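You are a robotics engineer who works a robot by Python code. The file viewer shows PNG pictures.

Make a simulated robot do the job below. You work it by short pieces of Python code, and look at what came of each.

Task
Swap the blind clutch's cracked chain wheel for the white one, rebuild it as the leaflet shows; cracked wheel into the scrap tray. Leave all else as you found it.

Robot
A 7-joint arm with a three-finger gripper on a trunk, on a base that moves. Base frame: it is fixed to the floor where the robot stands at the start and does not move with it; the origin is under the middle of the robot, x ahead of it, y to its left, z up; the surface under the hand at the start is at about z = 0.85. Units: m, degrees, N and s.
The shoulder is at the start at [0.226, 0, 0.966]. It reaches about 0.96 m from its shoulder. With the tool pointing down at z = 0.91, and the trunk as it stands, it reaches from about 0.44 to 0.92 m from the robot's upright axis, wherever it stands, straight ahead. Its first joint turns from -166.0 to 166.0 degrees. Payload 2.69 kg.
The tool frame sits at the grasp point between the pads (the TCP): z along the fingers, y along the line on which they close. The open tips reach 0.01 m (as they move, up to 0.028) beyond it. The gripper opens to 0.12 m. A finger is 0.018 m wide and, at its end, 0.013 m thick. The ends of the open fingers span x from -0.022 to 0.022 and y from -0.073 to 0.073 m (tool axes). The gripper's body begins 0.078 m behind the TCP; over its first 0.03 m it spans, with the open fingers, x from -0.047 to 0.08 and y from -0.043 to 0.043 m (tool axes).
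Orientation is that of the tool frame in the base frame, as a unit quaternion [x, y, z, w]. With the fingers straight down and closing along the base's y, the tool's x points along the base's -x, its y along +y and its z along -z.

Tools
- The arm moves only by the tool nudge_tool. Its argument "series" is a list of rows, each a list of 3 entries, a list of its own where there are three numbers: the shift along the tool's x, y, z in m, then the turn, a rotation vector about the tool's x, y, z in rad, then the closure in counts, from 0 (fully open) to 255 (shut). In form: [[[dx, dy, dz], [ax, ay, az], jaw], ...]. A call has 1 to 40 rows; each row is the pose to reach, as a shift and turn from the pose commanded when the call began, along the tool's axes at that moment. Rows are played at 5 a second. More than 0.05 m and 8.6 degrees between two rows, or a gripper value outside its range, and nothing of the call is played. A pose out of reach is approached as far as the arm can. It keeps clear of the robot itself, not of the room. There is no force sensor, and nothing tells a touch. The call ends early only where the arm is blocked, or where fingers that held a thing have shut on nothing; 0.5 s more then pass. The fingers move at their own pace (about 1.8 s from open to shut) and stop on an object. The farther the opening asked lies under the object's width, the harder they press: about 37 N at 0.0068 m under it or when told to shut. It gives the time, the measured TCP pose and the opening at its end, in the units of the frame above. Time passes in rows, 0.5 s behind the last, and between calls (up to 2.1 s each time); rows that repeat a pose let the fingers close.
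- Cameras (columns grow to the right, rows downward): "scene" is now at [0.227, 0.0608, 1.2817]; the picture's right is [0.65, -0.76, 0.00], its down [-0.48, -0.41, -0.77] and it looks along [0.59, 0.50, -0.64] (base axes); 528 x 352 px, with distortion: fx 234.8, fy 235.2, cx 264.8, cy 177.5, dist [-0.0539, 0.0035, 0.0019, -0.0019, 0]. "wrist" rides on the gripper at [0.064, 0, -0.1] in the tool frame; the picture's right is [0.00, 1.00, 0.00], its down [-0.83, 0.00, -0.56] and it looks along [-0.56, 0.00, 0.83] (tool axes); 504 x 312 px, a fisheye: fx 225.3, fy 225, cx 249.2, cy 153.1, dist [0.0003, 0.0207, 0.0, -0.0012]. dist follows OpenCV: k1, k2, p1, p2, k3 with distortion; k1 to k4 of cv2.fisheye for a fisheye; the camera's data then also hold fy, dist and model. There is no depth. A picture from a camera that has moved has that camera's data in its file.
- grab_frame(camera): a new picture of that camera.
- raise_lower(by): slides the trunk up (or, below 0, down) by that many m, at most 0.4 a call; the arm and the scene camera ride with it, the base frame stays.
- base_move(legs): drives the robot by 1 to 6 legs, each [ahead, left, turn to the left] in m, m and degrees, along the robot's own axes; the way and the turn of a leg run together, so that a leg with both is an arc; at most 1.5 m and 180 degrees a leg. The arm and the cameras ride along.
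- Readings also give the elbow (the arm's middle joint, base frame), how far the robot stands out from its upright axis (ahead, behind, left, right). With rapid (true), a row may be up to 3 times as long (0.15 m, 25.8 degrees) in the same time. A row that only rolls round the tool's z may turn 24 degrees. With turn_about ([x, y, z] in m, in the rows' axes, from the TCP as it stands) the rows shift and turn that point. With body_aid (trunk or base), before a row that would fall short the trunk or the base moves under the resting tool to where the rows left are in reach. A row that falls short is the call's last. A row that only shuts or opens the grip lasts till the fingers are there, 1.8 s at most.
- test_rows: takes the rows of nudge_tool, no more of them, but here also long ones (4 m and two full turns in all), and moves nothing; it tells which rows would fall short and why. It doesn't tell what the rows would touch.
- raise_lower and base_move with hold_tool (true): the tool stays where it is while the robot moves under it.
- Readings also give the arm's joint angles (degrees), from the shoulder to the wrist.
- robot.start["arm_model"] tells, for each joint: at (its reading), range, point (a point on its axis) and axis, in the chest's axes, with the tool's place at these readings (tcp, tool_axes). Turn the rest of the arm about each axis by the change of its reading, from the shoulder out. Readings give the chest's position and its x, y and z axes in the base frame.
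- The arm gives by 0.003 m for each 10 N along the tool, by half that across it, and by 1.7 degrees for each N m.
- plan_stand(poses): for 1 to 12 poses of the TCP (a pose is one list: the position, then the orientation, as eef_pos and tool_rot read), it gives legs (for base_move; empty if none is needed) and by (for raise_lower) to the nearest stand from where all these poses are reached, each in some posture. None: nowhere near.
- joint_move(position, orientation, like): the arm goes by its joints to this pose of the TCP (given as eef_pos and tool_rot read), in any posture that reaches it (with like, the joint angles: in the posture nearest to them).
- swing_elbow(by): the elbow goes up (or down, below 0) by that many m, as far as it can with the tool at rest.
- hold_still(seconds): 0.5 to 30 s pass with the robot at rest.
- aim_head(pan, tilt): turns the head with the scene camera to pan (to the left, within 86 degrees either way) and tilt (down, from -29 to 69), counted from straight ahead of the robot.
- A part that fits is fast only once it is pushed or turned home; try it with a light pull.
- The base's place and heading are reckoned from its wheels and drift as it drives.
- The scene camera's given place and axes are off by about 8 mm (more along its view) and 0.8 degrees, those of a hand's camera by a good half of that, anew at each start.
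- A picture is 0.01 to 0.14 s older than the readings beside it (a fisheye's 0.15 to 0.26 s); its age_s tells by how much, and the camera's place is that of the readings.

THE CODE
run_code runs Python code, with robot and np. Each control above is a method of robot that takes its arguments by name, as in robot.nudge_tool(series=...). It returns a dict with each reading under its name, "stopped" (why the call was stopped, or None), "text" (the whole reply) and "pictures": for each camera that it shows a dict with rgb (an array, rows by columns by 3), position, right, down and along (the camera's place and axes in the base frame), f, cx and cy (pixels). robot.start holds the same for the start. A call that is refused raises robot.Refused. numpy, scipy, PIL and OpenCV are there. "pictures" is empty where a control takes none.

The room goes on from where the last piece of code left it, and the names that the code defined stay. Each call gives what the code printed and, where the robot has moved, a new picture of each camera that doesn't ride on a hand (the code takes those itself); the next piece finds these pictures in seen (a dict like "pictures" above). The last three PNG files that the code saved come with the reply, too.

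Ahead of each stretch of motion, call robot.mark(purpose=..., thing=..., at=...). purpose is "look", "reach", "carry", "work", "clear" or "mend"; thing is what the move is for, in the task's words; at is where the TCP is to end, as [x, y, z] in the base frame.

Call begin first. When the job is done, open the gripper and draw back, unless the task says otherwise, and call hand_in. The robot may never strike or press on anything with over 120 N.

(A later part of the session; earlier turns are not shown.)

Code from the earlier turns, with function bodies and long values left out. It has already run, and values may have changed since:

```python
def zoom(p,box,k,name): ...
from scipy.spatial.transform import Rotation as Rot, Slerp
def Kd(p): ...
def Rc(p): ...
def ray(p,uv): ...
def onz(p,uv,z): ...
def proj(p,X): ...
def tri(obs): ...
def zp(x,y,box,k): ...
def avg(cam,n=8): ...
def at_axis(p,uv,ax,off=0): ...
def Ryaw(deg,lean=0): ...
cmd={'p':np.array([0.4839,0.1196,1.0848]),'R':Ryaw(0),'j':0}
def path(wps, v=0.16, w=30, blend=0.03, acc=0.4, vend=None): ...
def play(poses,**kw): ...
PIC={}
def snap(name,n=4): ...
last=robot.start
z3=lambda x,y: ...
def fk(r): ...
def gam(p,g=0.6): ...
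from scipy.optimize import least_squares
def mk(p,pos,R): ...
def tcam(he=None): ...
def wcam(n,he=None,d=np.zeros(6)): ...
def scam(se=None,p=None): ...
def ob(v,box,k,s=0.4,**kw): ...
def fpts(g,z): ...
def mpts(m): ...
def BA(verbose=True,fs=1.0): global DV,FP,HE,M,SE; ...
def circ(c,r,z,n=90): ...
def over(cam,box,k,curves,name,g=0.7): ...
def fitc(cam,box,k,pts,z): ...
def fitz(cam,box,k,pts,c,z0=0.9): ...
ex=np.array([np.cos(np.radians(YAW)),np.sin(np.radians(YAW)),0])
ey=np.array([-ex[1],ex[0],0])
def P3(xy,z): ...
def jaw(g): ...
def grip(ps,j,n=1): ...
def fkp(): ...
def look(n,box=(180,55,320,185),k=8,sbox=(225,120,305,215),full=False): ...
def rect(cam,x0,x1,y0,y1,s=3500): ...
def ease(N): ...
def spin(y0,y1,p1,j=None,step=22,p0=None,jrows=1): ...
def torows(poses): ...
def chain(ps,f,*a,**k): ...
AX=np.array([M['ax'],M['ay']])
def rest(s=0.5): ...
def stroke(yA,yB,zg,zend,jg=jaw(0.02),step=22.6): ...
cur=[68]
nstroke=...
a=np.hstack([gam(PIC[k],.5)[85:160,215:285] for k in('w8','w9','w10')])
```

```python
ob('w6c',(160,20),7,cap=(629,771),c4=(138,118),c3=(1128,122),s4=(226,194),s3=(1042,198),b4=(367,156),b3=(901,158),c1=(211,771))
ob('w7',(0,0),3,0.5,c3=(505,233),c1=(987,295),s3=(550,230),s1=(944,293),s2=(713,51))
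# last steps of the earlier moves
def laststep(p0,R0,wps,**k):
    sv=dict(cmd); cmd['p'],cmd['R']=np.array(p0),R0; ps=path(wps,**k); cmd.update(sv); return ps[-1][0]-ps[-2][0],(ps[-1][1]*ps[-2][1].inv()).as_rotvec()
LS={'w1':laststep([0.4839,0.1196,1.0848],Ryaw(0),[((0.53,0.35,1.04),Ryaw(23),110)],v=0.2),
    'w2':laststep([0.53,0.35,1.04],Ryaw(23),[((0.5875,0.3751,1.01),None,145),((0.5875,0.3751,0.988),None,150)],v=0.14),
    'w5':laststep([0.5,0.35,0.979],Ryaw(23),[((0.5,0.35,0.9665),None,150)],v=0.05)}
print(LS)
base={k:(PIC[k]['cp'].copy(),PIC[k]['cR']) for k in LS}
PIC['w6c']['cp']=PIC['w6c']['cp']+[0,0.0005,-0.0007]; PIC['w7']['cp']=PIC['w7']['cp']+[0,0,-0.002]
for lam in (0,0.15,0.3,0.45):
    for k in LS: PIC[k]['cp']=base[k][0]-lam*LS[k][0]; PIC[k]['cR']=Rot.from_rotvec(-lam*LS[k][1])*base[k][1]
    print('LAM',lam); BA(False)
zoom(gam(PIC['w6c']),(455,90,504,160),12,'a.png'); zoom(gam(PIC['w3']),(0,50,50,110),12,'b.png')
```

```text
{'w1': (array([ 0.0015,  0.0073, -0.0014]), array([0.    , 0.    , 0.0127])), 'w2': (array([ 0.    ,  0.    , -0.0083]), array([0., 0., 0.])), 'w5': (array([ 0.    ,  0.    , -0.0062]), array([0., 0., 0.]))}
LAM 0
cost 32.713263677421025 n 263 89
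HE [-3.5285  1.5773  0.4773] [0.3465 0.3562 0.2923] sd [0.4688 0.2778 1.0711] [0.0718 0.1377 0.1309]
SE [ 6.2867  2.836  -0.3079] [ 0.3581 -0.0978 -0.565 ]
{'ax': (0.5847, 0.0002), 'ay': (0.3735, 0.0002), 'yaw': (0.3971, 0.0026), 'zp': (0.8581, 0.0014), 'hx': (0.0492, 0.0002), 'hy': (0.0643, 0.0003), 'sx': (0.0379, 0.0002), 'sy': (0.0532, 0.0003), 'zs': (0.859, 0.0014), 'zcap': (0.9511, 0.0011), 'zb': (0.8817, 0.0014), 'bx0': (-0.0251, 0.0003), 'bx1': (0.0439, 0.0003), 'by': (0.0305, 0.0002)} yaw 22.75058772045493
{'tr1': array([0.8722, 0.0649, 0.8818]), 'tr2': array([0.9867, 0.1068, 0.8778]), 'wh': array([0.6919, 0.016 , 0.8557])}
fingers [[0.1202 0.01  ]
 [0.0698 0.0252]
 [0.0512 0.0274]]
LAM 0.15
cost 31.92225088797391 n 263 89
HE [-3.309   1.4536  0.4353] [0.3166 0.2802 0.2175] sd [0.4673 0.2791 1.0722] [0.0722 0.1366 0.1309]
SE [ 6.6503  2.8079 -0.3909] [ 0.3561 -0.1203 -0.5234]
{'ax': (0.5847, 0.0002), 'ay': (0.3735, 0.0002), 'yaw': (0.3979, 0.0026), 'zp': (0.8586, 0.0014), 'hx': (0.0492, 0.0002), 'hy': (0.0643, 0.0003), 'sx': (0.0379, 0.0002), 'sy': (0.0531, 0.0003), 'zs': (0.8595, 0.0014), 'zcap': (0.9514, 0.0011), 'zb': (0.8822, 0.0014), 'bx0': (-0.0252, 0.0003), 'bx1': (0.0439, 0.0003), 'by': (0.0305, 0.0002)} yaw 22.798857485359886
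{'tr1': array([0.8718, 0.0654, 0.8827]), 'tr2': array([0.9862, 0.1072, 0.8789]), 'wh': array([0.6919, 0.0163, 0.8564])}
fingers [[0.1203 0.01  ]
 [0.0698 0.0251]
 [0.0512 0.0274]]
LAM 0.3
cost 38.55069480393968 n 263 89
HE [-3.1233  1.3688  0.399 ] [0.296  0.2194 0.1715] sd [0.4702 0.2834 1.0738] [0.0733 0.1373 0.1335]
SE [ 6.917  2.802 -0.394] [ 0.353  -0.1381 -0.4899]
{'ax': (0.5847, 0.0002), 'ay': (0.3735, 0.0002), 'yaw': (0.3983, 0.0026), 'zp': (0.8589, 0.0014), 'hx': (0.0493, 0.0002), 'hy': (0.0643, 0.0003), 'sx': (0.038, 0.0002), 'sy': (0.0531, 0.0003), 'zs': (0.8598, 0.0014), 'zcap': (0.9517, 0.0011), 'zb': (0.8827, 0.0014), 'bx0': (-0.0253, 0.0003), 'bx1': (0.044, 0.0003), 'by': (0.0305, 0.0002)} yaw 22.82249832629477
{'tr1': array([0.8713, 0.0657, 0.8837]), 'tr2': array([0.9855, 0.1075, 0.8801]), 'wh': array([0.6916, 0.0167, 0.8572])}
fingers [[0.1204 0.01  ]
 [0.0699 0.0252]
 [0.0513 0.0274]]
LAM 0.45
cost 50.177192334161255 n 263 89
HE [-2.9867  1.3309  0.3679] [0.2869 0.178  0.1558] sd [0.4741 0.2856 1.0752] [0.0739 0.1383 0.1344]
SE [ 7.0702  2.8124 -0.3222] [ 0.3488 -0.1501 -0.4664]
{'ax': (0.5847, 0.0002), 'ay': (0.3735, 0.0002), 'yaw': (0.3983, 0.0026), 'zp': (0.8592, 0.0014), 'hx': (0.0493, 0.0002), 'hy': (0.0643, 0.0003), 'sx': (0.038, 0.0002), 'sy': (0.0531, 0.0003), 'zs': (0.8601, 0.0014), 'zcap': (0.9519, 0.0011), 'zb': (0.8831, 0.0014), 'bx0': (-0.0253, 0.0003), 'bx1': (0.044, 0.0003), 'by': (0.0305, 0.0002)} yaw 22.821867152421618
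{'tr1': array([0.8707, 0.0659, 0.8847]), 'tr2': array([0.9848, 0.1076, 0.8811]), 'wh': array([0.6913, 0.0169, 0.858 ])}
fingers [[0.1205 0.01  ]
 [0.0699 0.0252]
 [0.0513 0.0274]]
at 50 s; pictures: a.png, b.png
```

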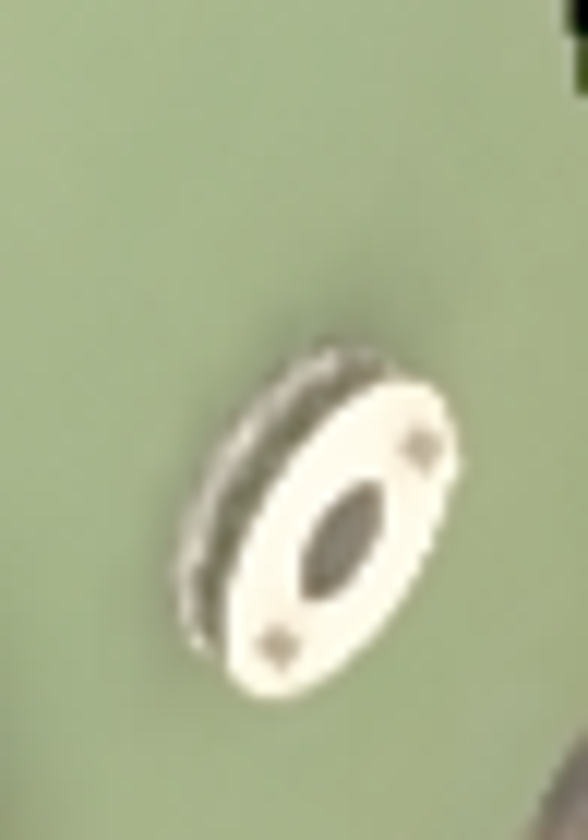

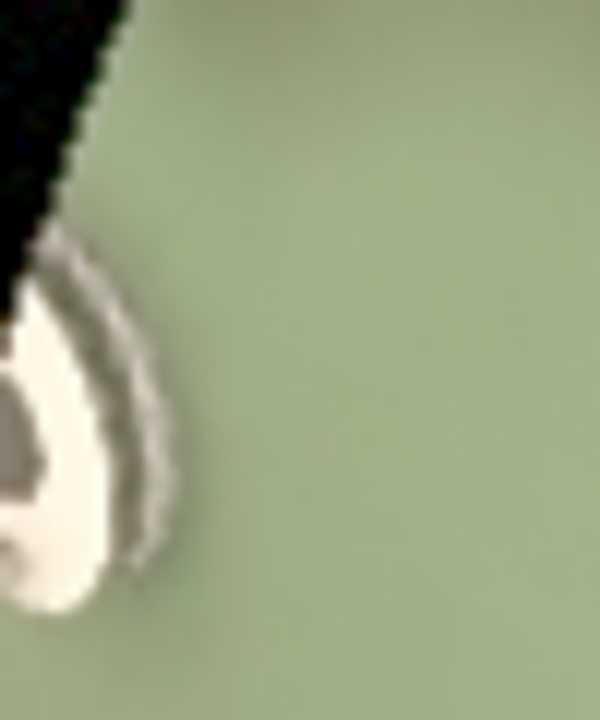

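```python
lam=0.15
for k in LS: PIC[k]['cp']=base[k][0]-lam*LS[k][0]; PIC[k]['cR']=Rot.from_rotvec(-lam*LS[k][1])*base[k][1]
ob('w6c',(455,90),12,wh=(343,540)); BA(False)
AX=np.array([0.5847,0.3735])
def PL(x,y,z): return P3(AX,z)+x*ex+y*ey
SP={'cap':(-0.06,-0.215),'sleeve':(0.03,-0.225),'spring':(-0.06,-0.13),'guard':(0.03,-0.135)}
def go(ps):
    t=robot.test_rows(series=torows(ps))['text']
    if not t.startswith('every'): raise RuntimeError(t)
    r=play(ps); fkp()
    if r['stopped']: raise RuntimeError('stopped')
    return r
robot.mark(purpose='carry',thing='black cap nut: set it aside on the table',at=list(PL(*SP['cap'],0.8785)))
go(path([(PL(0,0,1.005),None,None),(PL(-0.045,-0.16,0.995),None,None),(PL(*SP['cap'],0.93),None,None),(PL(*SP['cap'],0.8785),None,None)],v=0.18,acc=0.25,vend=0.15,blend=0.04))
look('w11',sbox=(290,170,370,250),full=True)
```

```text
cost 33.38932533968716 n 265 89
HE [-3.322   1.6128  0.3409] [0.3656 0.3113 0.2358] sd [0.4704 0.2578 1.0707] [0.0637 0.1354 0.1305]
SE [ 7.2904  2.6288 -0.6602] [ 0.3236 -0.1184 -0.4352]
{'ax': (0.5847, 0.0002), 'ay': (0.3735, 0.0002), 'yaw': (0.3979, 0.0026), 'zp': (0.8583, 0.0014), 'hx': (0.0493, 0.0002), 'hy': (0.0644, 0.0003), 'sx': (0.038, 0.0002), 'sy': (0.0532, 0.0002), 'zs': (0.8592, 0.0014), 'zcap': (0.9513, 0.0011), 'zb': (0.8819, 0.0013), 'bx0': (-0.0252, 0.0003), 'bx1': (0.044, 0.0003), 'by': (0.0305, 0.0002)} yaw 22.797691263369984
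{'tr1': array([0.8711, 0.0654, 0.8834]), 'tr2': array([0.9852, 0.1072, 0.8796]), 'wh': array([0.6905, 0.017 , 0.8582])}
fingers [[0.1204 0.01  ]
 [0.0699 0.0252]
 [0.0513 0.0275]]
rows 14 t 53.4 stopped None pos [0.6138, 0.1514, 0.8796] err mm [ 0.3 -0.7  1.1] rot [0.03 0.16 0.14] gap 0.0285 q [38.0, 99.4, -72.7, 116.1, -73.6, 101.0, -167.0] chest [0.1256, 0.0007, 0.967]
fk-cmd mm [-1.2 -0.3  1. ] [0.06 0.07 0.14]
fk-cmd mm [-1.2 -0.3  1. ] [0.06 0.07 0.14]
at 53 s; pictures: scene, b.png, a.png, c.png
```

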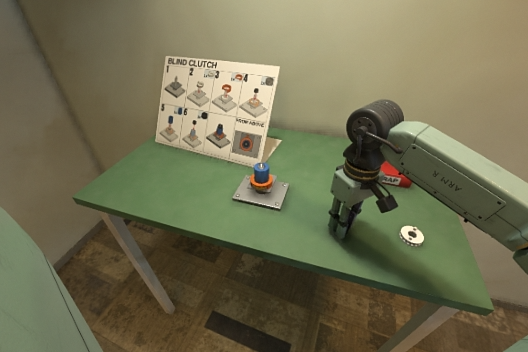

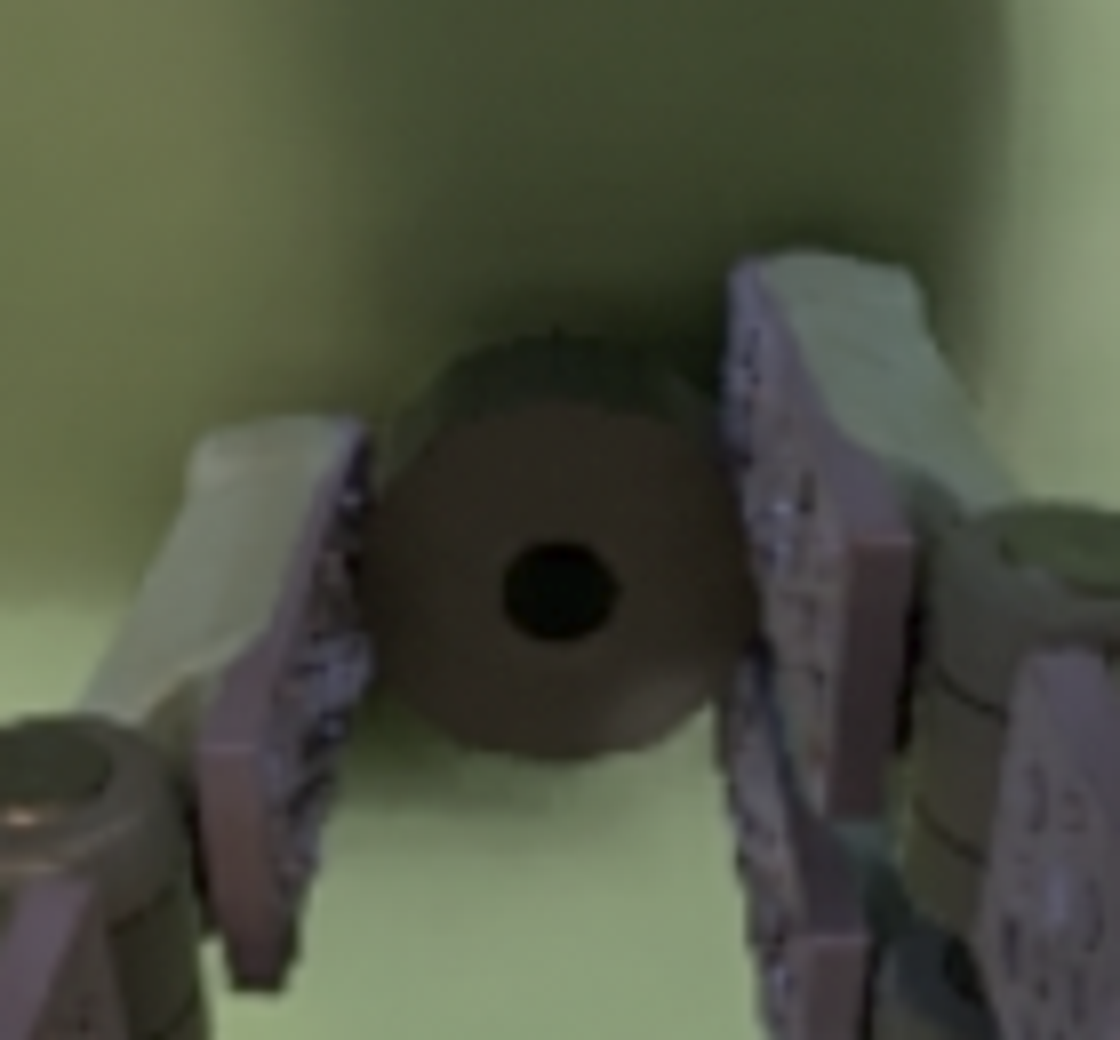

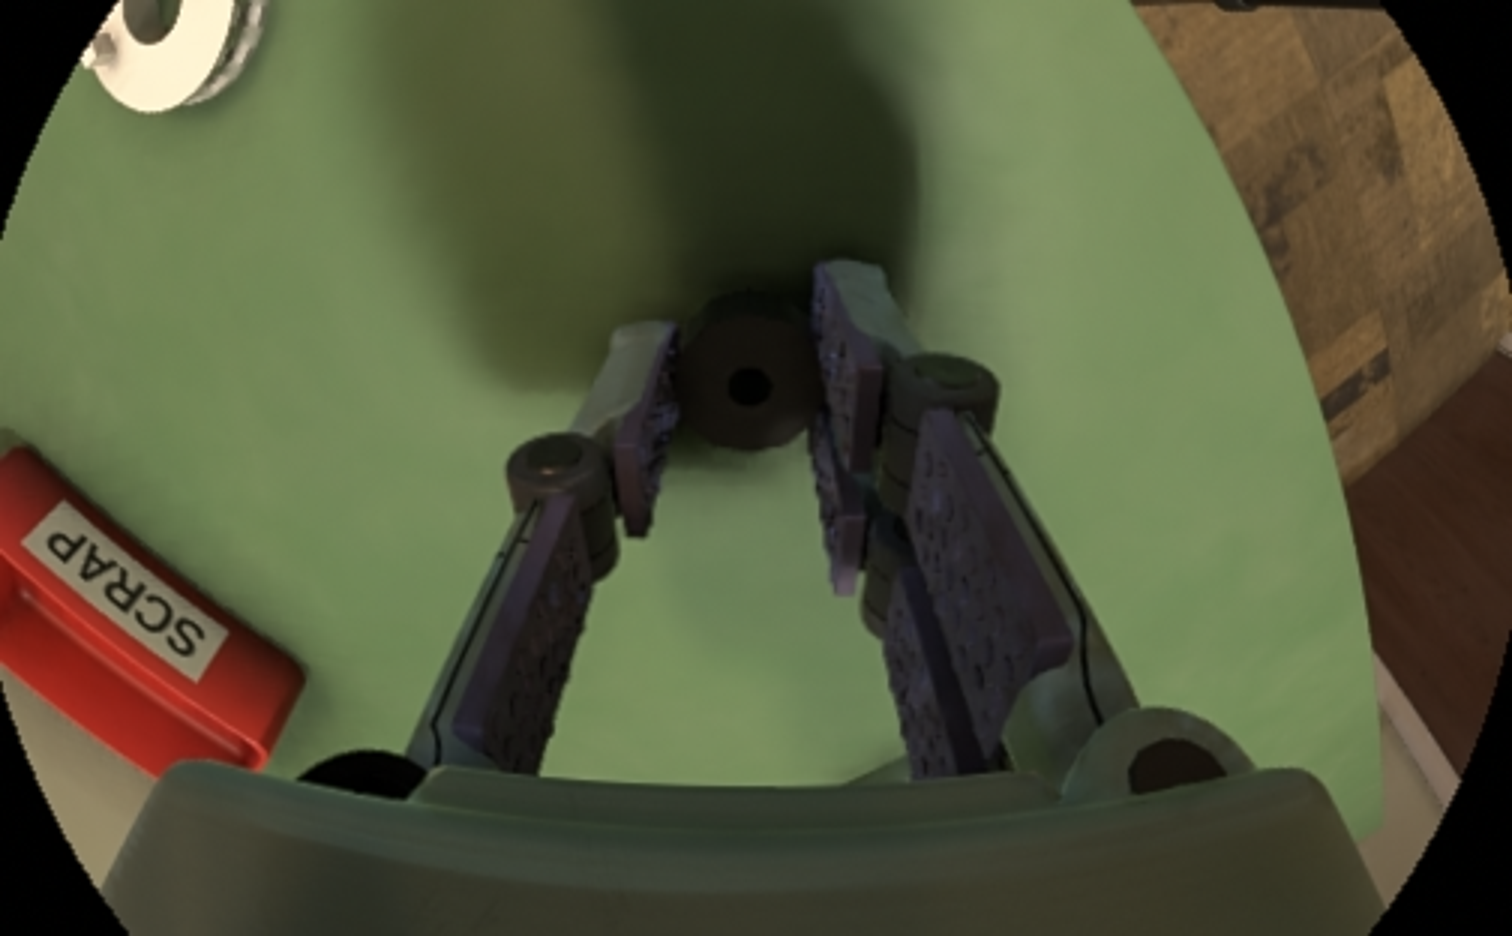

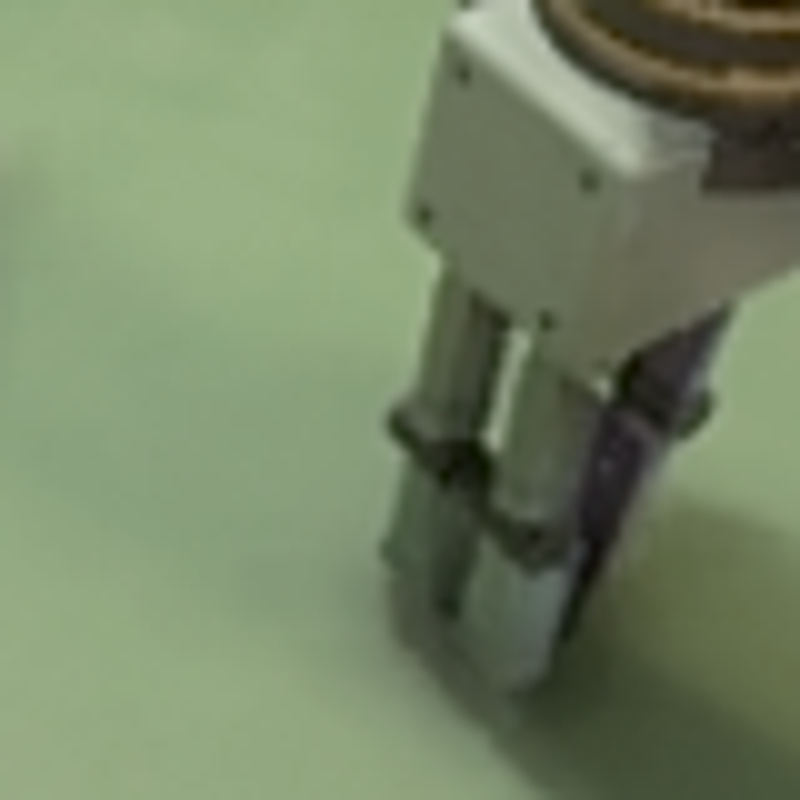

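```python
go([(PL(*SP['cap'],0.876),cmd['R'],cmd['j'])])
zoom(gam(PIC['Sw11'],.7),(225,150,300,215),14,'a.png')
```

```text
rows 1 t 53.8 stopped None pos [0.6136, 0.1515, 0.8795] err mm [ 0.1 -0.6  3.5] rot [ 0.    0.   -0.02] gap 0.0285 q [38.0, 99.4, -72.8, 116.2, -73.8, 101.0, -166.9] chest [0.1255, 0.0006, 0.9671]
fk-cmd mm [-1.  -0.7  2.8] [-0.08 -0.08  0.08]
at 54 s; pictures: scene, a.png
```

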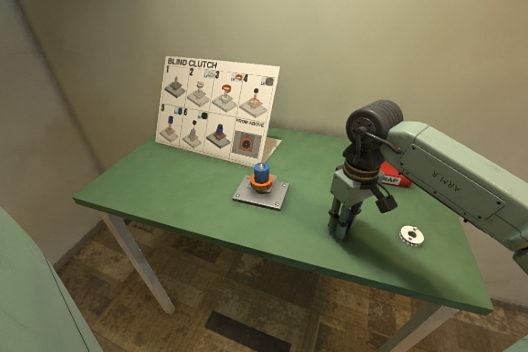

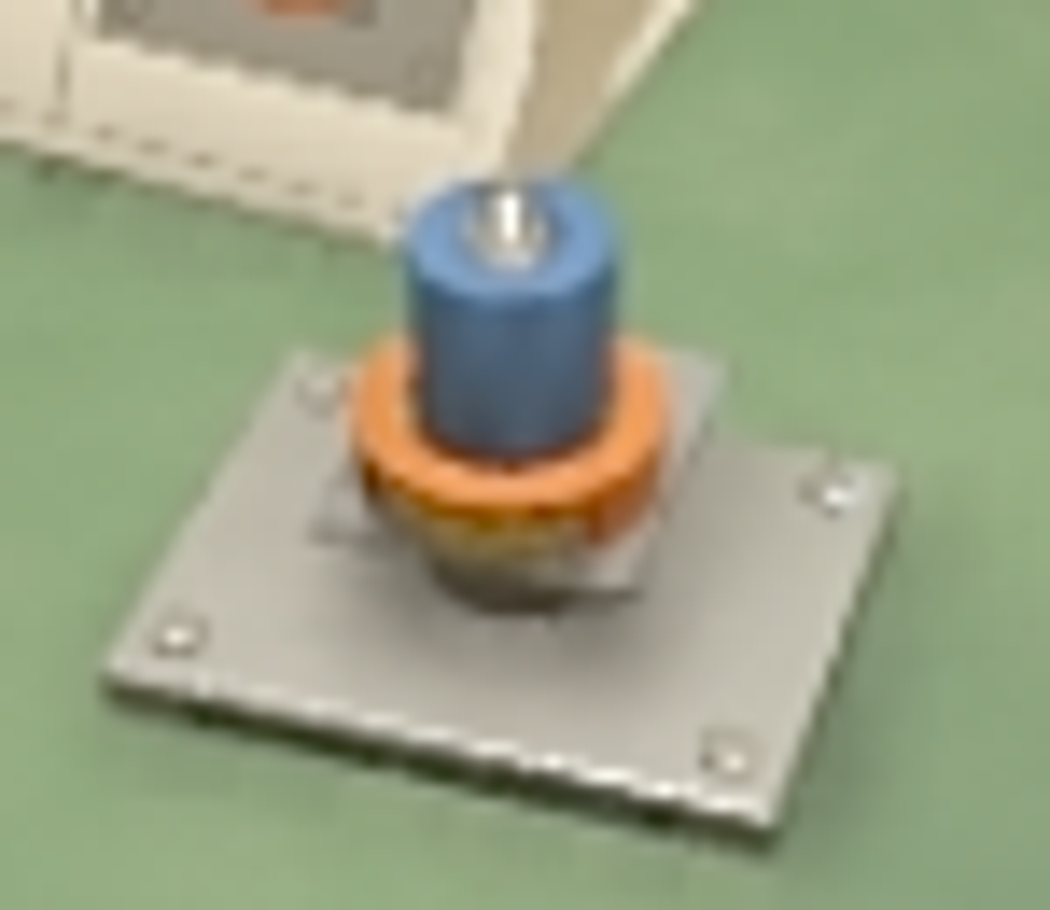

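```python
ZT=0.8487
robot.mark(purpose='clear',thing='black cap nut',at=list(PL(*SP['cap'],0.8782)))
go([(PL(*SP['cap'],0.8782),cmd['R'],cmd['j']),(PL(*SP['cap'],0.8782),cmd['R'],jaw(0.042))])
snap('cap_parked')
robot.mark(purpose='reach',thing='blue sleeve',at=list(PL(0,0,0.943)))
go(path([(PL(*SP['cap'],0.94),Ryaw(60),jaw(0.05)),(PL(-0.03,-0.11,1.012),Ryaw(40),jaw(0.056)),(PL(0,0,1.012),Ryaw(23),None),(PL(0,0,0.943),None,None)],v=0.18,w=36,acc=0.35,vend=0.15,blend=0.035))
look('w12')
```

```text
rows 2 t 54.7 stopped None pos [0.612, 0.1523, 0.8768] err mm [-1.5  0.2 -1.4] rot [ 0.    0.   -0.02] gap 0.0413 q [37.9, 99.4, -72.8, 116.3, -73.7, 100.9, -166.7] chest [0.1257, 0.0008, 0.9669]
fk-cmd mm [-2.   0.7  0.2] [ 0.   -0.01  0.09]
rows 15 t 58.1 stopped None pos [0.583, 0.3746, 0.9435] err mm [-1.7  1.1  0.5] rot [0.   0.   0.18] gap 0.0538 q [2.8, 113.4, -81.3, 90.0, -66.3, 98.1, -112.5] chest [0.1257, 0.0008, 0.9668]
fk-cmd mm [-1.5  0.5  0.3] [-0.12  0.05  0.19]
fk-cmd mm [-1.5  0.5  0.3] [-0.12  0.05  0.19]
at 58 s; pictures: scene, b.png, c.png
```

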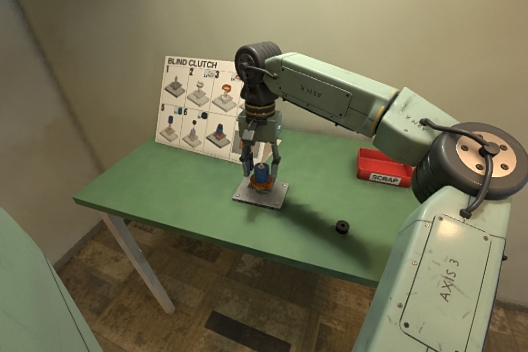

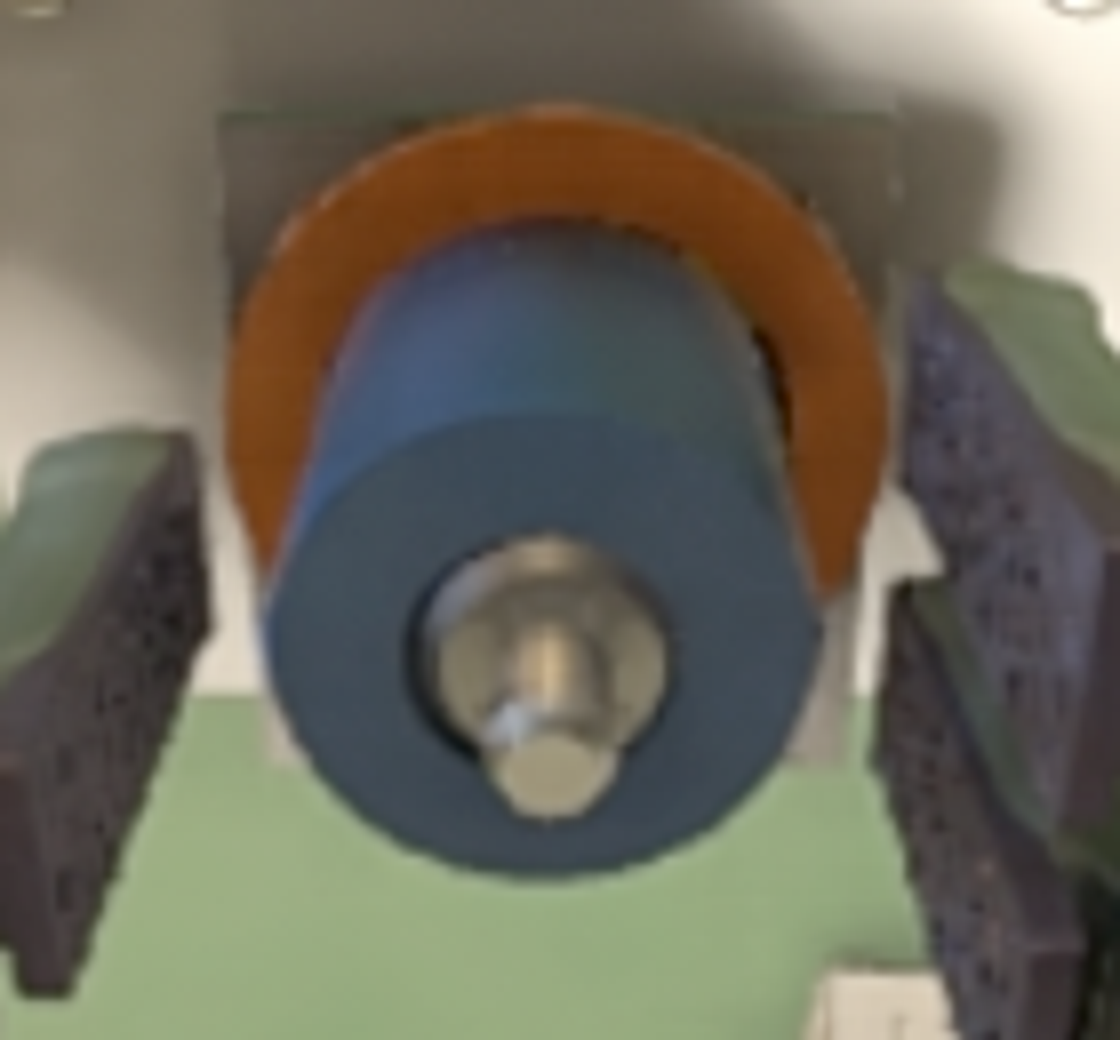

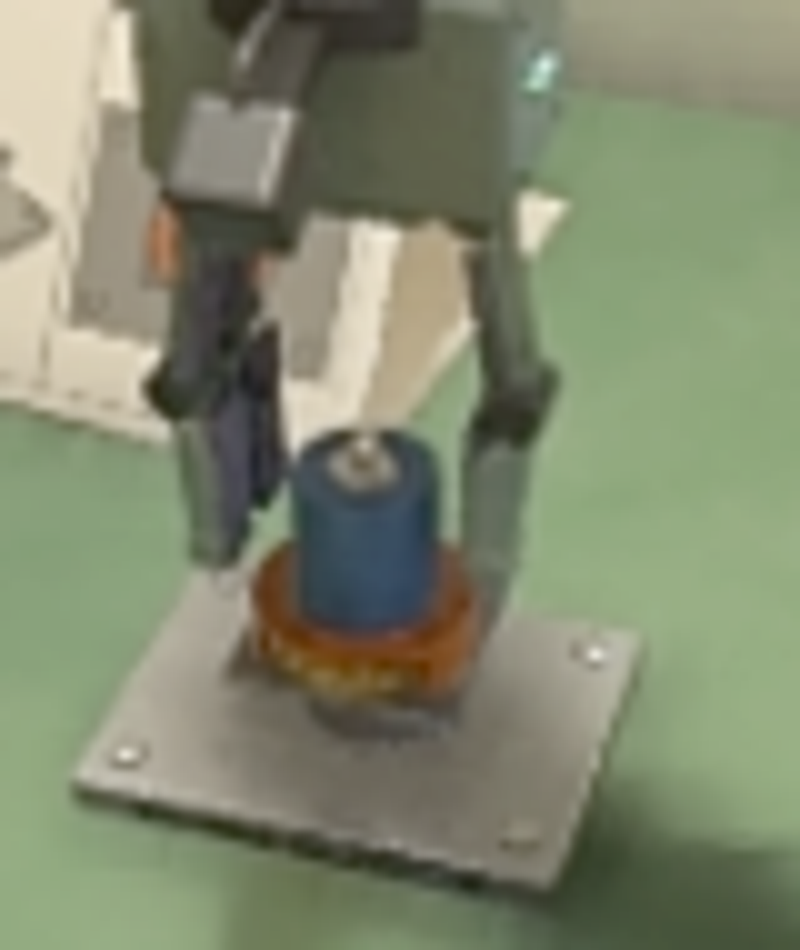

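```python
from scipy.ndimage import map_coordinates
CH0=np.array([0.1269,-0.0001,0.9669])
def off(n=None): return np.array((last if n is None else PIC[n]['read'])['chest position'])-CH0
def locate(n,verbose=True):
    p=PIC[n]; im=p['rgb'].astype(float); P=mpts(M); C=[P['c%d'%i] for i in(1,2,3,4)]; cen=np.mean(C,0)
    G=im[...,1]-0.75*im[...,0]-0.25*im[...,2]; Y=im.mean(2)
    d=np.r_[off(n),0,0,0]
    for it in range(2):
        cam=wcam(n,d=d); E=[]
        for i in range(4):
            a,b=C[i],C[(i+1)%4]
            for t in np.linspace(0.04,0.96,50):
                X=a+(b-a)*t; uv=proj(cam,X); tg=proj(cam,X+(b-a)*0.01)-uv; nr=np.array([tg[1],-tg[0]])/np.linalg.norm(tg)
                if nr@(uv-proj(cam,cen))<0: nr=-nr
                s=np.arange(-5,5.01,0.1); q=uv+s[:,None]*nr
                if q.min()<1 or q[:,0].max()>502 or q[:,1].max()>310: continue
                g=map_coordinates(G,[q[:,1],q[:,0]],order=1); y=map_coordinates(Y,[q[:,1],q[:,0]],order=1)
                gi,go_=g[:15].mean(),g[-15:].mean(); yi,yo=y[:15].mean(),y[-15:].mean()
                if not(go_/yo>0.15 and abs(gi/yi)<0.06 and yi>60 and yo>45): continue
                k=np.argmax(g>(gi+go_)/2); E.append((X,uv+s[k]*nr,nr,i))
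        X=np.array([e[0] for e in E]);U=np.array([e[1] for e in E]);Nn=np.array([e[2] for e in E])
        f=lambda x:np.r_[((proj(wcam(n,d=x),X)-U)*Nn).sum(1)/0.4,(x[:2]-off(n)[:2])/0.004,x[2]/0.0007,x[3:5]/0.0008,x[5]/0.01]
        s=least_squares(f,d,x_scale=0.001,loss='cauchy',f_scale=1.5); d=s.x
    if verbose: print(n,'edges',[sum(e[3]==i for e in E) for i in range(4)],'d mm',np.round(d[:3]*1e3,2),'deg',np.round(np.degrees(d[3:]),2),'chest',np.round(off(n)*1e3,1),'med res',np.round(np.median(np.abs(s.fun[:-6]))*0.4,2))
    return d
for n in ('w3','w4','w5','w6c','w7','w12'): d=locate(n)
cam=wcam('w12',d=d)
def rel(c): c=np.array(c)[:2]-AX; return np.round(np.array([c@ex[:2],c@ey[:2]])*1e3,2)
print('pin top',rel(onz(cam,zp(553,772,(180,55),8),M['zcap'])))
print('sleeve',fitz(cam,(180,55),8,[(545,412),(270,635),(821,635),(545,882),(345,795),(745,795)],AX))
c,r=fitc(cam,(180,55),8,[(545,412),(270,635),(821,635),(545,882),(345,795),(745,795)],0.937);print(rel(c),r)
print('post',fitz(cam,(180,55),8,[(550,535),(424,650),(672,650)],AX))
over(cam,(180,55,320,185),8,[circ(AX,.0035,M['zcap'],30),circ(AX,.008,.938,40),circ(AX,.0185,.937),circ(AX,.0293,.896)],'b.png')
```

```text
w3 edges [50, 31, 2, 44] d mm [ 1.43 -0.07 -1.51] deg [ 0.   -0.01 -0.42] chest [-0.1 -0.1  0. ] med res 0.13
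w4 edges [46, 32, 7, 50] d mm [ 0.47  0.68 -1.63] deg [ 0.01  0.   -0.02] chest [0.4 0.2 0.2] med res 0.11
w5 edges [22, 28, 19, 14] d mm [-0.79  1.05 -3.18] deg [0.03 0.01 0.07] chest [0. 0. 0.] med res 0.17
w6c edges [3, 20, 45, 50] d mm [-1.38 -0.17 -3.15] deg [-0.    0.01  0.14] chest [0.  0.2 0.3] med res 0.1
w7 edges [46, 30, 14, 15] d mm [ 0.62 -0.04 -3.48] deg [ 0.01  0.02 -0.08] chest [ 0.3  0.2 -0.2] med res 0.14
w12 edges [46, 18, 4, 27] d mm [ 1.09  0.22 -1.41] deg [ 0.   -0.01 -0.08] chest [-1.2  0.9 -0.1] med res 0.1
pin top [-0.8   0.33]
sleeve (array([0.0181, 0.9365]), np.float64(0.0007463860528701682))
[-0.29 -0.36] 0.018048831979093693
post (array([0.0084, 0.9346]), np.float64(0.00016887831276702486))
at 58 s; pictures: b.png
```

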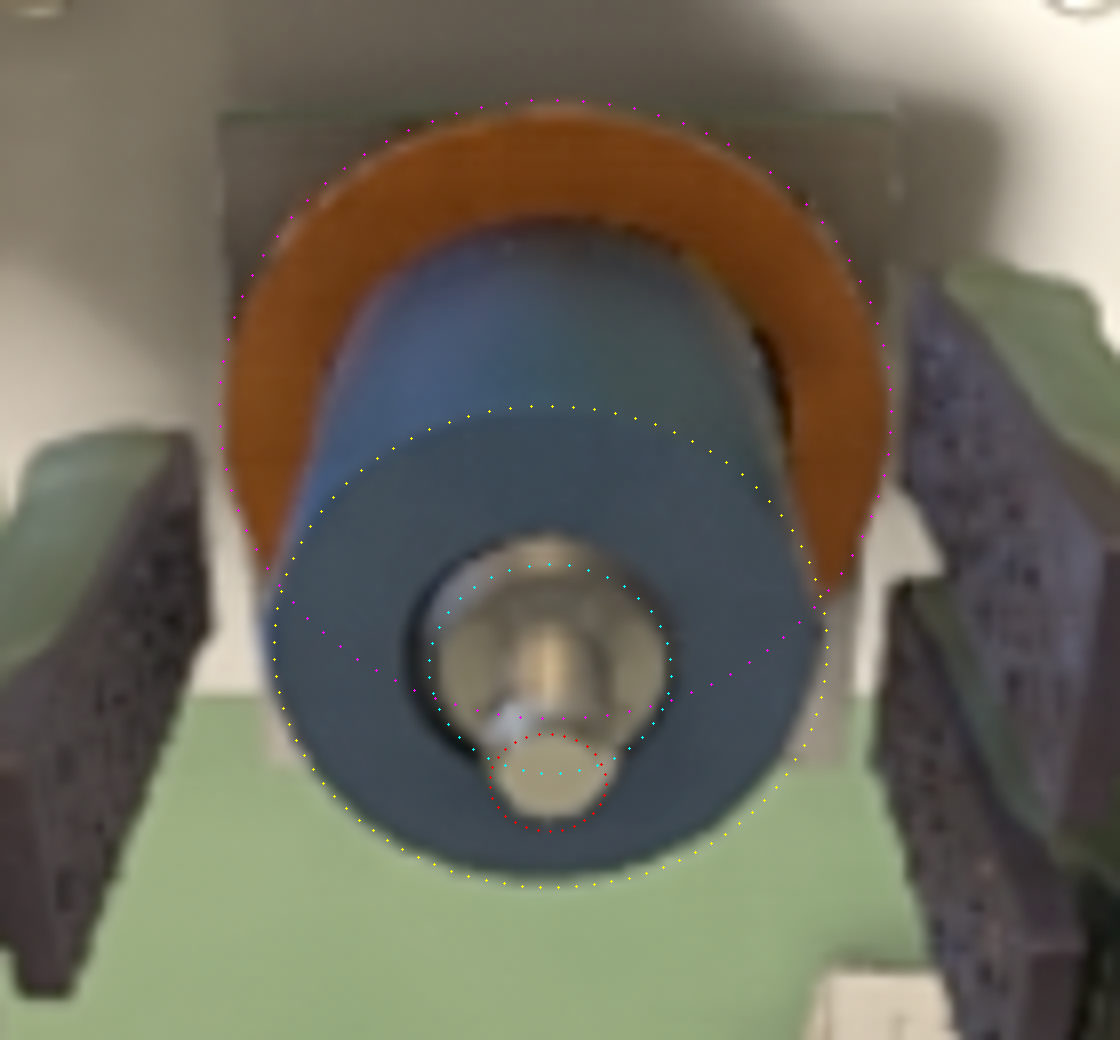

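```python
import inspect
EB=0.8
def locate(n,verbose=True,sz=0.0005):
    p=PIC[n]; im=p['rgb'].astype(float); P=mpts(M); C=[P['c%d'%i] for i in(1,2,3,4)]; cen=np.mean(C,0)
    G=im[...,1]-0.75*im[...,0]-0.25*im[...,2]; Y=im.mean(2)
    d=np.zeros(6)
    for it in range(2):
        cam=wcam(n,d=d); E=[]
        for i in range(4):
            a,b=C[i],C[(i+1)%4]
            for t in np.linspace(0.03,0.97,60):
                X=a+(b-a)*t; uv=proj(cam,X); tg=proj(cam,X+(b-a)*0.01)-uv; nr=np.array([tg[1],-tg[0]])/np.linalg.norm(tg)
                if nr@(uv-proj(cam,cen))<0: nr=-nr
                s=np.arange(-5,5.01,0.1); q=uv+s[:,None]*nr
                if q.min()<1 or q[:,0].max()>502 or q[:,1].max()>310: continue
                g=map_coordinates(G,[q[:,1],q[:,0]],order=1); y=map_coordinates(Y,[q[:,1],q[:,0]],order=1)
                gi,go_=g[:15].mean(),g[-15:].mean(); yi,yo=y[:15].mean(),y[-15:].mean()
                if not(go_/yo>0.15 and abs(gi/yi)<0.06 and yi>60 and yo>45): continue
                k=np.argmax(g>(gi+go_)/2); E.append((X,uv+(s[k]-EB)*nr,nr,i))
        X=np.array([e[0] for e in E]);U=np.array([e[1] for e in E]);Nn=np.array([e[2] for e in E])
        f=lambda x:np.r_[((proj(wcam(n,d=x),X)-U)*Nn).sum(1)/0.4,x[:2]/0.004,x[2]/sz,x[3:5]/0.0008,x[5]/0.01]
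        s=least_squares(f,d,x_scale=0.001,loss='soft_l1',f_scale=1.0); d=s.x
    if verbose: print(n,'edges',[sum(e[3]==i for e in E) for i in range(4)],"d' mm",np.round(np.array([d[:3]@ex,d[:3]@ey,d[2]])*1e3,2),'deg',np.round(np.degrees(d[3:]),2),'chest',np.round(off(n)*1e3,1),'med res',np.round(np.median(np.abs(s.fun[:-6]))*0.4,2))
    return d
for EB in (0.5,0.7):
    for n,uv in (('w2',zp(609,496,(180,55),9)),('w3',zp(556,585,(180,55),8)),('w4',zp(552,441,(180,55),8)),('w5',zp(562,602,(180,55),8)),('w6c',zp(629,771,(160,20),7)),('w12',zp(553,772,(180,55),8))):
        d=locate(n); print('   pin',rel(onz(wcam(n,d=d),uv,M['zcap'])),'raw',rel(onz(wcam(n),uv,M['zcap'])))
```

```text
w2 edges [60, 30, 12, 38] d' mm [ 0.06  0.13 -0.62] deg [-0.    0.   -0.25] chest [0. 0. 0.] med res 0.1
   pin [-0.33 -0.27] raw [-0.12 -0.42]
w3 edges [60, 37, 3, 52] d' mm [ 0.73 -0.62  0.19] deg [ 0.   -0.02 -0.39] chest [-0.1 -0.1  0. ] med res 0.11
   pin [ 0.33 -0.13] raw [-0.51  0.48]
w4 edges [55, 38, 8, 60] d' mm [0.05 0.45 0.48] deg [ 0.01 -0.   -0.01] chest [0.4 0.2 0.2] med res 0.1
   pin [0.35 0.43] raw [ 0.09 -0.02]
w5 edges [25, 34, 22, 15] d' mm [-0.34  0.79 -1.2 ] deg [0.03 0.01 0.11] chest [0. 0. 0.] med res 0.16
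   pin [-0.38  0.35] raw [-0.03  0.19]
w6c edges [4, 24, 54, 60] d' mm [-0.73  0.35 -1.37] deg [-0.    0.03  0.18] chest [0.  0.2 0.3] med res 0.1
   pin [-0.24  0.09] raw [-0.22 -0.26]
w12 edges [55, 22, 6, 32] d' mm [ 0.6  -0.24 -0.06] deg [ 0.01 -0.01 -0.06] chest [-1.2  0.9 -0.1] med res 0.11
   pin [-0.41  0.3 ] raw [-0.97  0.54]
w2 edges [60, 30, 12, 38] d' mm [-0.18  0.13  0.18] deg [ 0.   -0.   -0.26] chest [0. 0. 0.] med res 0.11
   pin [-0.23 -0.28] raw [-0.12 -0.42]
w3 edges [59, 37, 3, 52] d' mm [ 0.51 -0.62  0.87] deg [ 0.   -0.02 -0.37] chest [-0.1 -0.1  0. ] med res 0.14
   pin [ 0.45 -0.14] raw [-0.51  0.48]
w4 edges [55, 38, 8, 60] d' mm [-0.21  0.46  1.36] deg [ 0.   -0.01  0.01] chest [0.4 0.2 0.2] med res 0.1
   pin [0.46 0.43] raw [ 0.09 -0.02]
w5 edges [25, 33, 22, 15] d' mm [-0.33  0.63 -0.44] deg [0.02 0.01 0.06] chest [0. 0. 0.] med res 0.13
   pin [-0.36  0.59] raw [-0.03  0.19]
w6c edges [4, 24, 54, 60] d' mm [-0.49  0.36 -0.71] deg [-0.    0.03  0.18] chest [0.  0.2 0.3] med res 0.1
   pin [-0.35  0.1 ] raw [-0.22 -0.26]
w12 edges [55, 21, 6, 32] d' mm [ 0.4  -0.25  0.46] deg [ 0.01 -0.02 -0.06] chest [-1.2  0.9 -0.1] med res 0.11
   pin [-0.27  0.28] raw [-0.97  0.54]
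at 58 s; pictures: none, as the robot has not moved
```

```python
EB=0.6
robot.mark(purpose='carry',thing='blue sleeve: take it off and set it aside',at=list(PL(*SP['sleeve'],0.8997)))
go(grip([],jaw(0.028))); snap('sl_grip')
go(path([(PL(0,0,1.022),None,None)],v=0.08,acc=0.15))
look('w13'); zoom(gam(PIC['sl_grip'],.7),(180,55,320,185),8,'a.png')
```

```text
rows 1 t 59.1 stopped None pos [0.5829, 0.3746, 0.9435] err mm [-1.8  1.1  0.5] rot [0.   0.   0.18] gap 0.038 q [2.8, 113.4, -81.3, 90.0, -66.3, 98.1, -112.5] chest [0.1257, 0.0008, 0.9669]
fk-cmd mm [-1.5  0.5  0.4] [-0.12  0.05  0.19]
rows 8 t 61.0 stopped None pos [0.5831, 0.3737, 1.0222] err mm [-1.6  0.2  0.2] rot [0.   0.   0.18] gap 0.038 q [0.3, 118.6, -77.3, 80.9, -62.6, 105.5, -115.5] chest [0.1257, 0.0008, 0.9669]
fk-cmd mm [-1.3  1.   0.1] [-0.05  0.09  0.15]
fk-cmd mm [-1.3  1.   0.1] [-0.05  0.09  0.15]
at 61 s; pictures: scene, b.png, c.png, a.png
```

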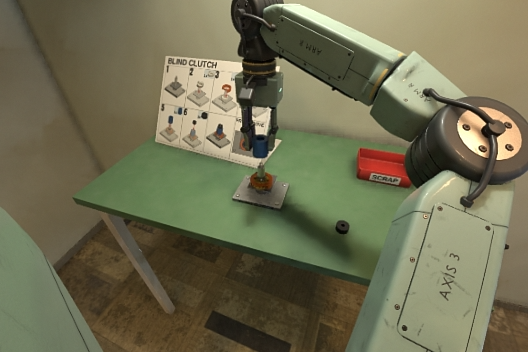

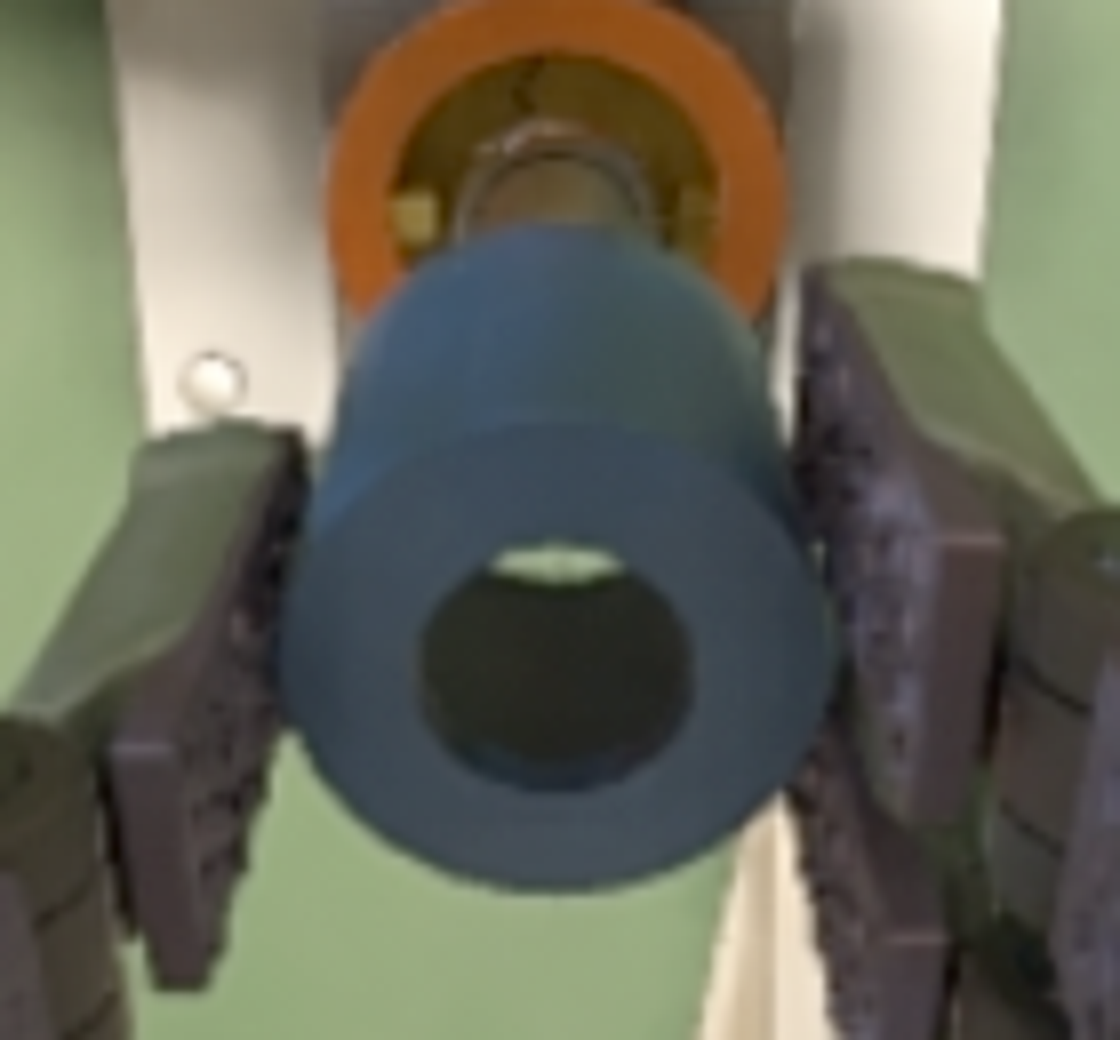

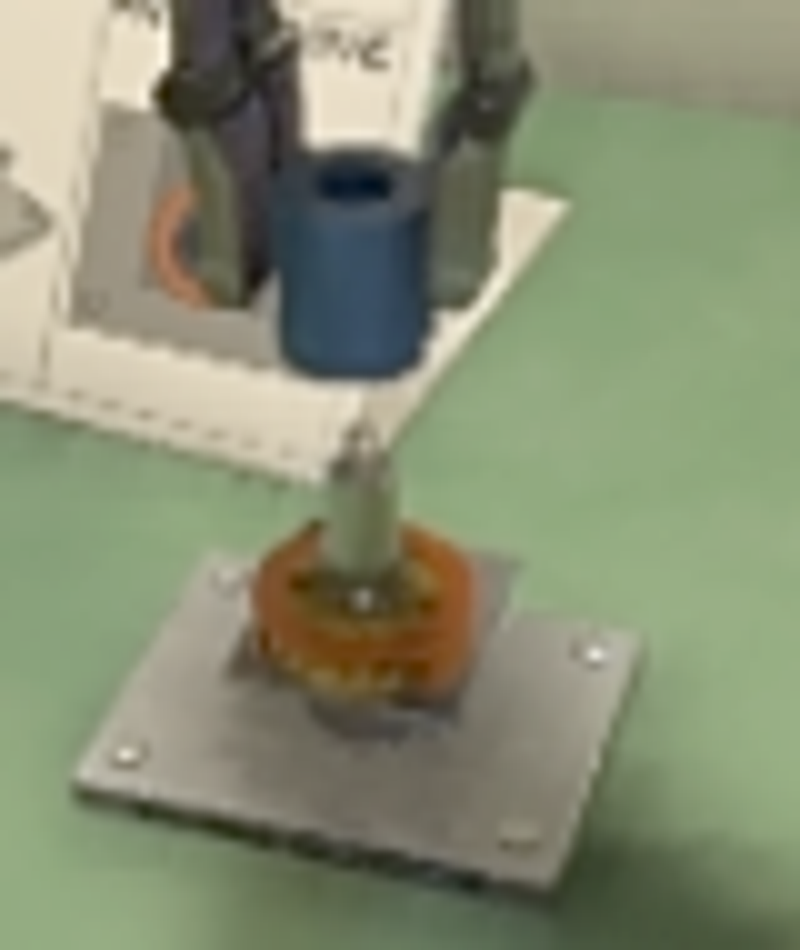

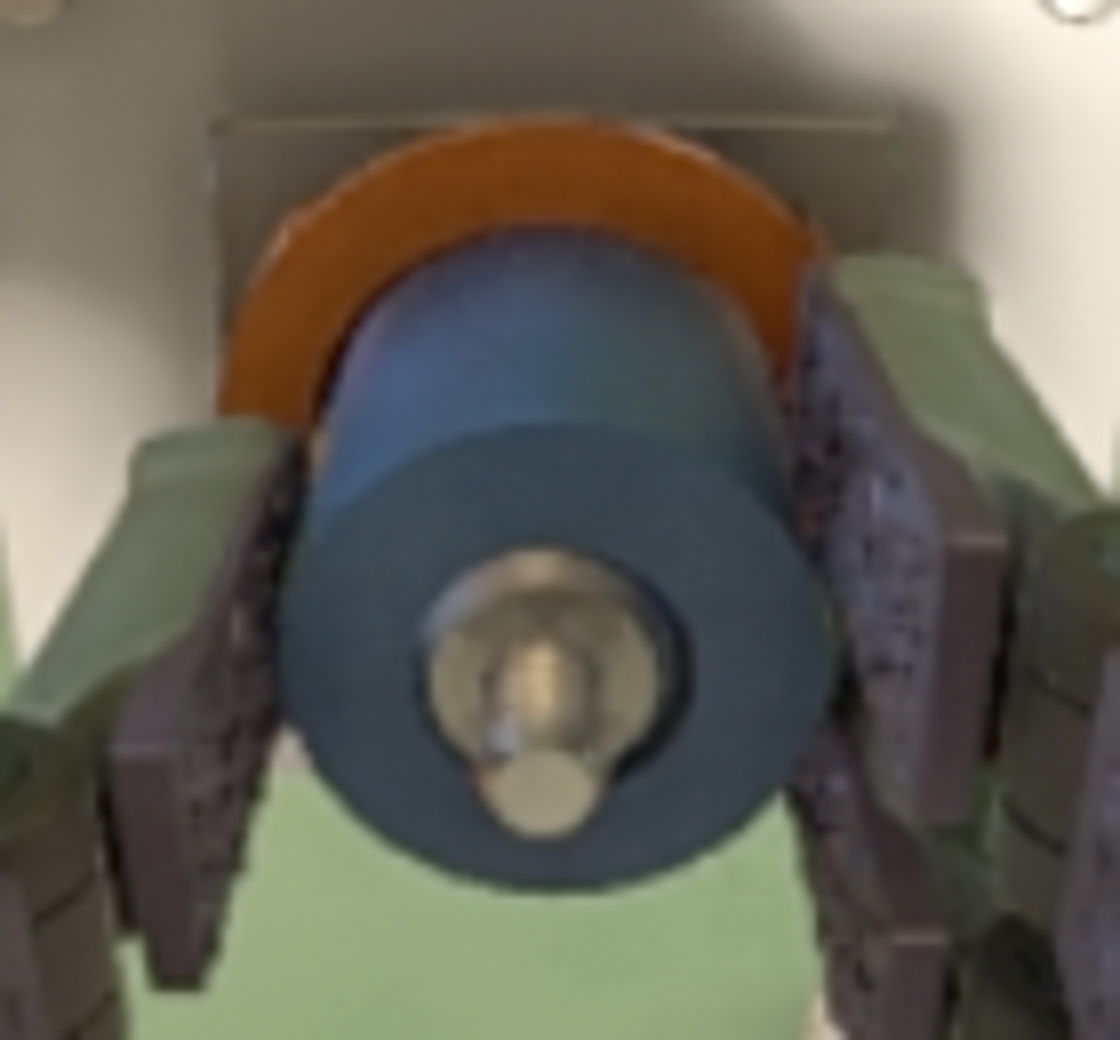

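```python
d=locate('sl_grip'); print('pin',rel(onz(wcam('sl_grip'),zp(543,793,(180,55),8),M['zcap'])))
go(path([(PL(0.02,-0.15,1.022),None,None),(PL(*SP['sleeve'],0.96),None,None),(PL(*SP['sleeve'],0.899),None,None)],v=0.18,acc=0.35,vend=0.12,blend=0.05))
look('w14',sbox=(225,150,300,215),full=True)
```

```text
sl_grip edges [53, 35, 0, 42] d' mm [-0.27  0.41 -0.82] deg [ 0.   -0.    0.04] chest [-1.2  0.9  0. ] med res 0.1
pin [ 0.56 -0.08]
rows 14 t 64.1 stopped None pos [0.6989, 0.1767, 0.8987] err mm [-1.3 -1.4 -0.3] rot [-0.11 -0.02  0.18] gap 0.038 q [29.6, 104.8, -78.4, 96.3, -73.8, 99.6, -133.6] chest [0.1258, 0.0008, 0.967]
fk-cmd mm [-1.3  0.7  0.6] [-0.09  0.03  0.17]
fk-cmd mm [-1.3  0.7  0.6] [-0.09  0.03  0.17]
at 64 s; pictures: scene, b.png, a.png, c.png
```

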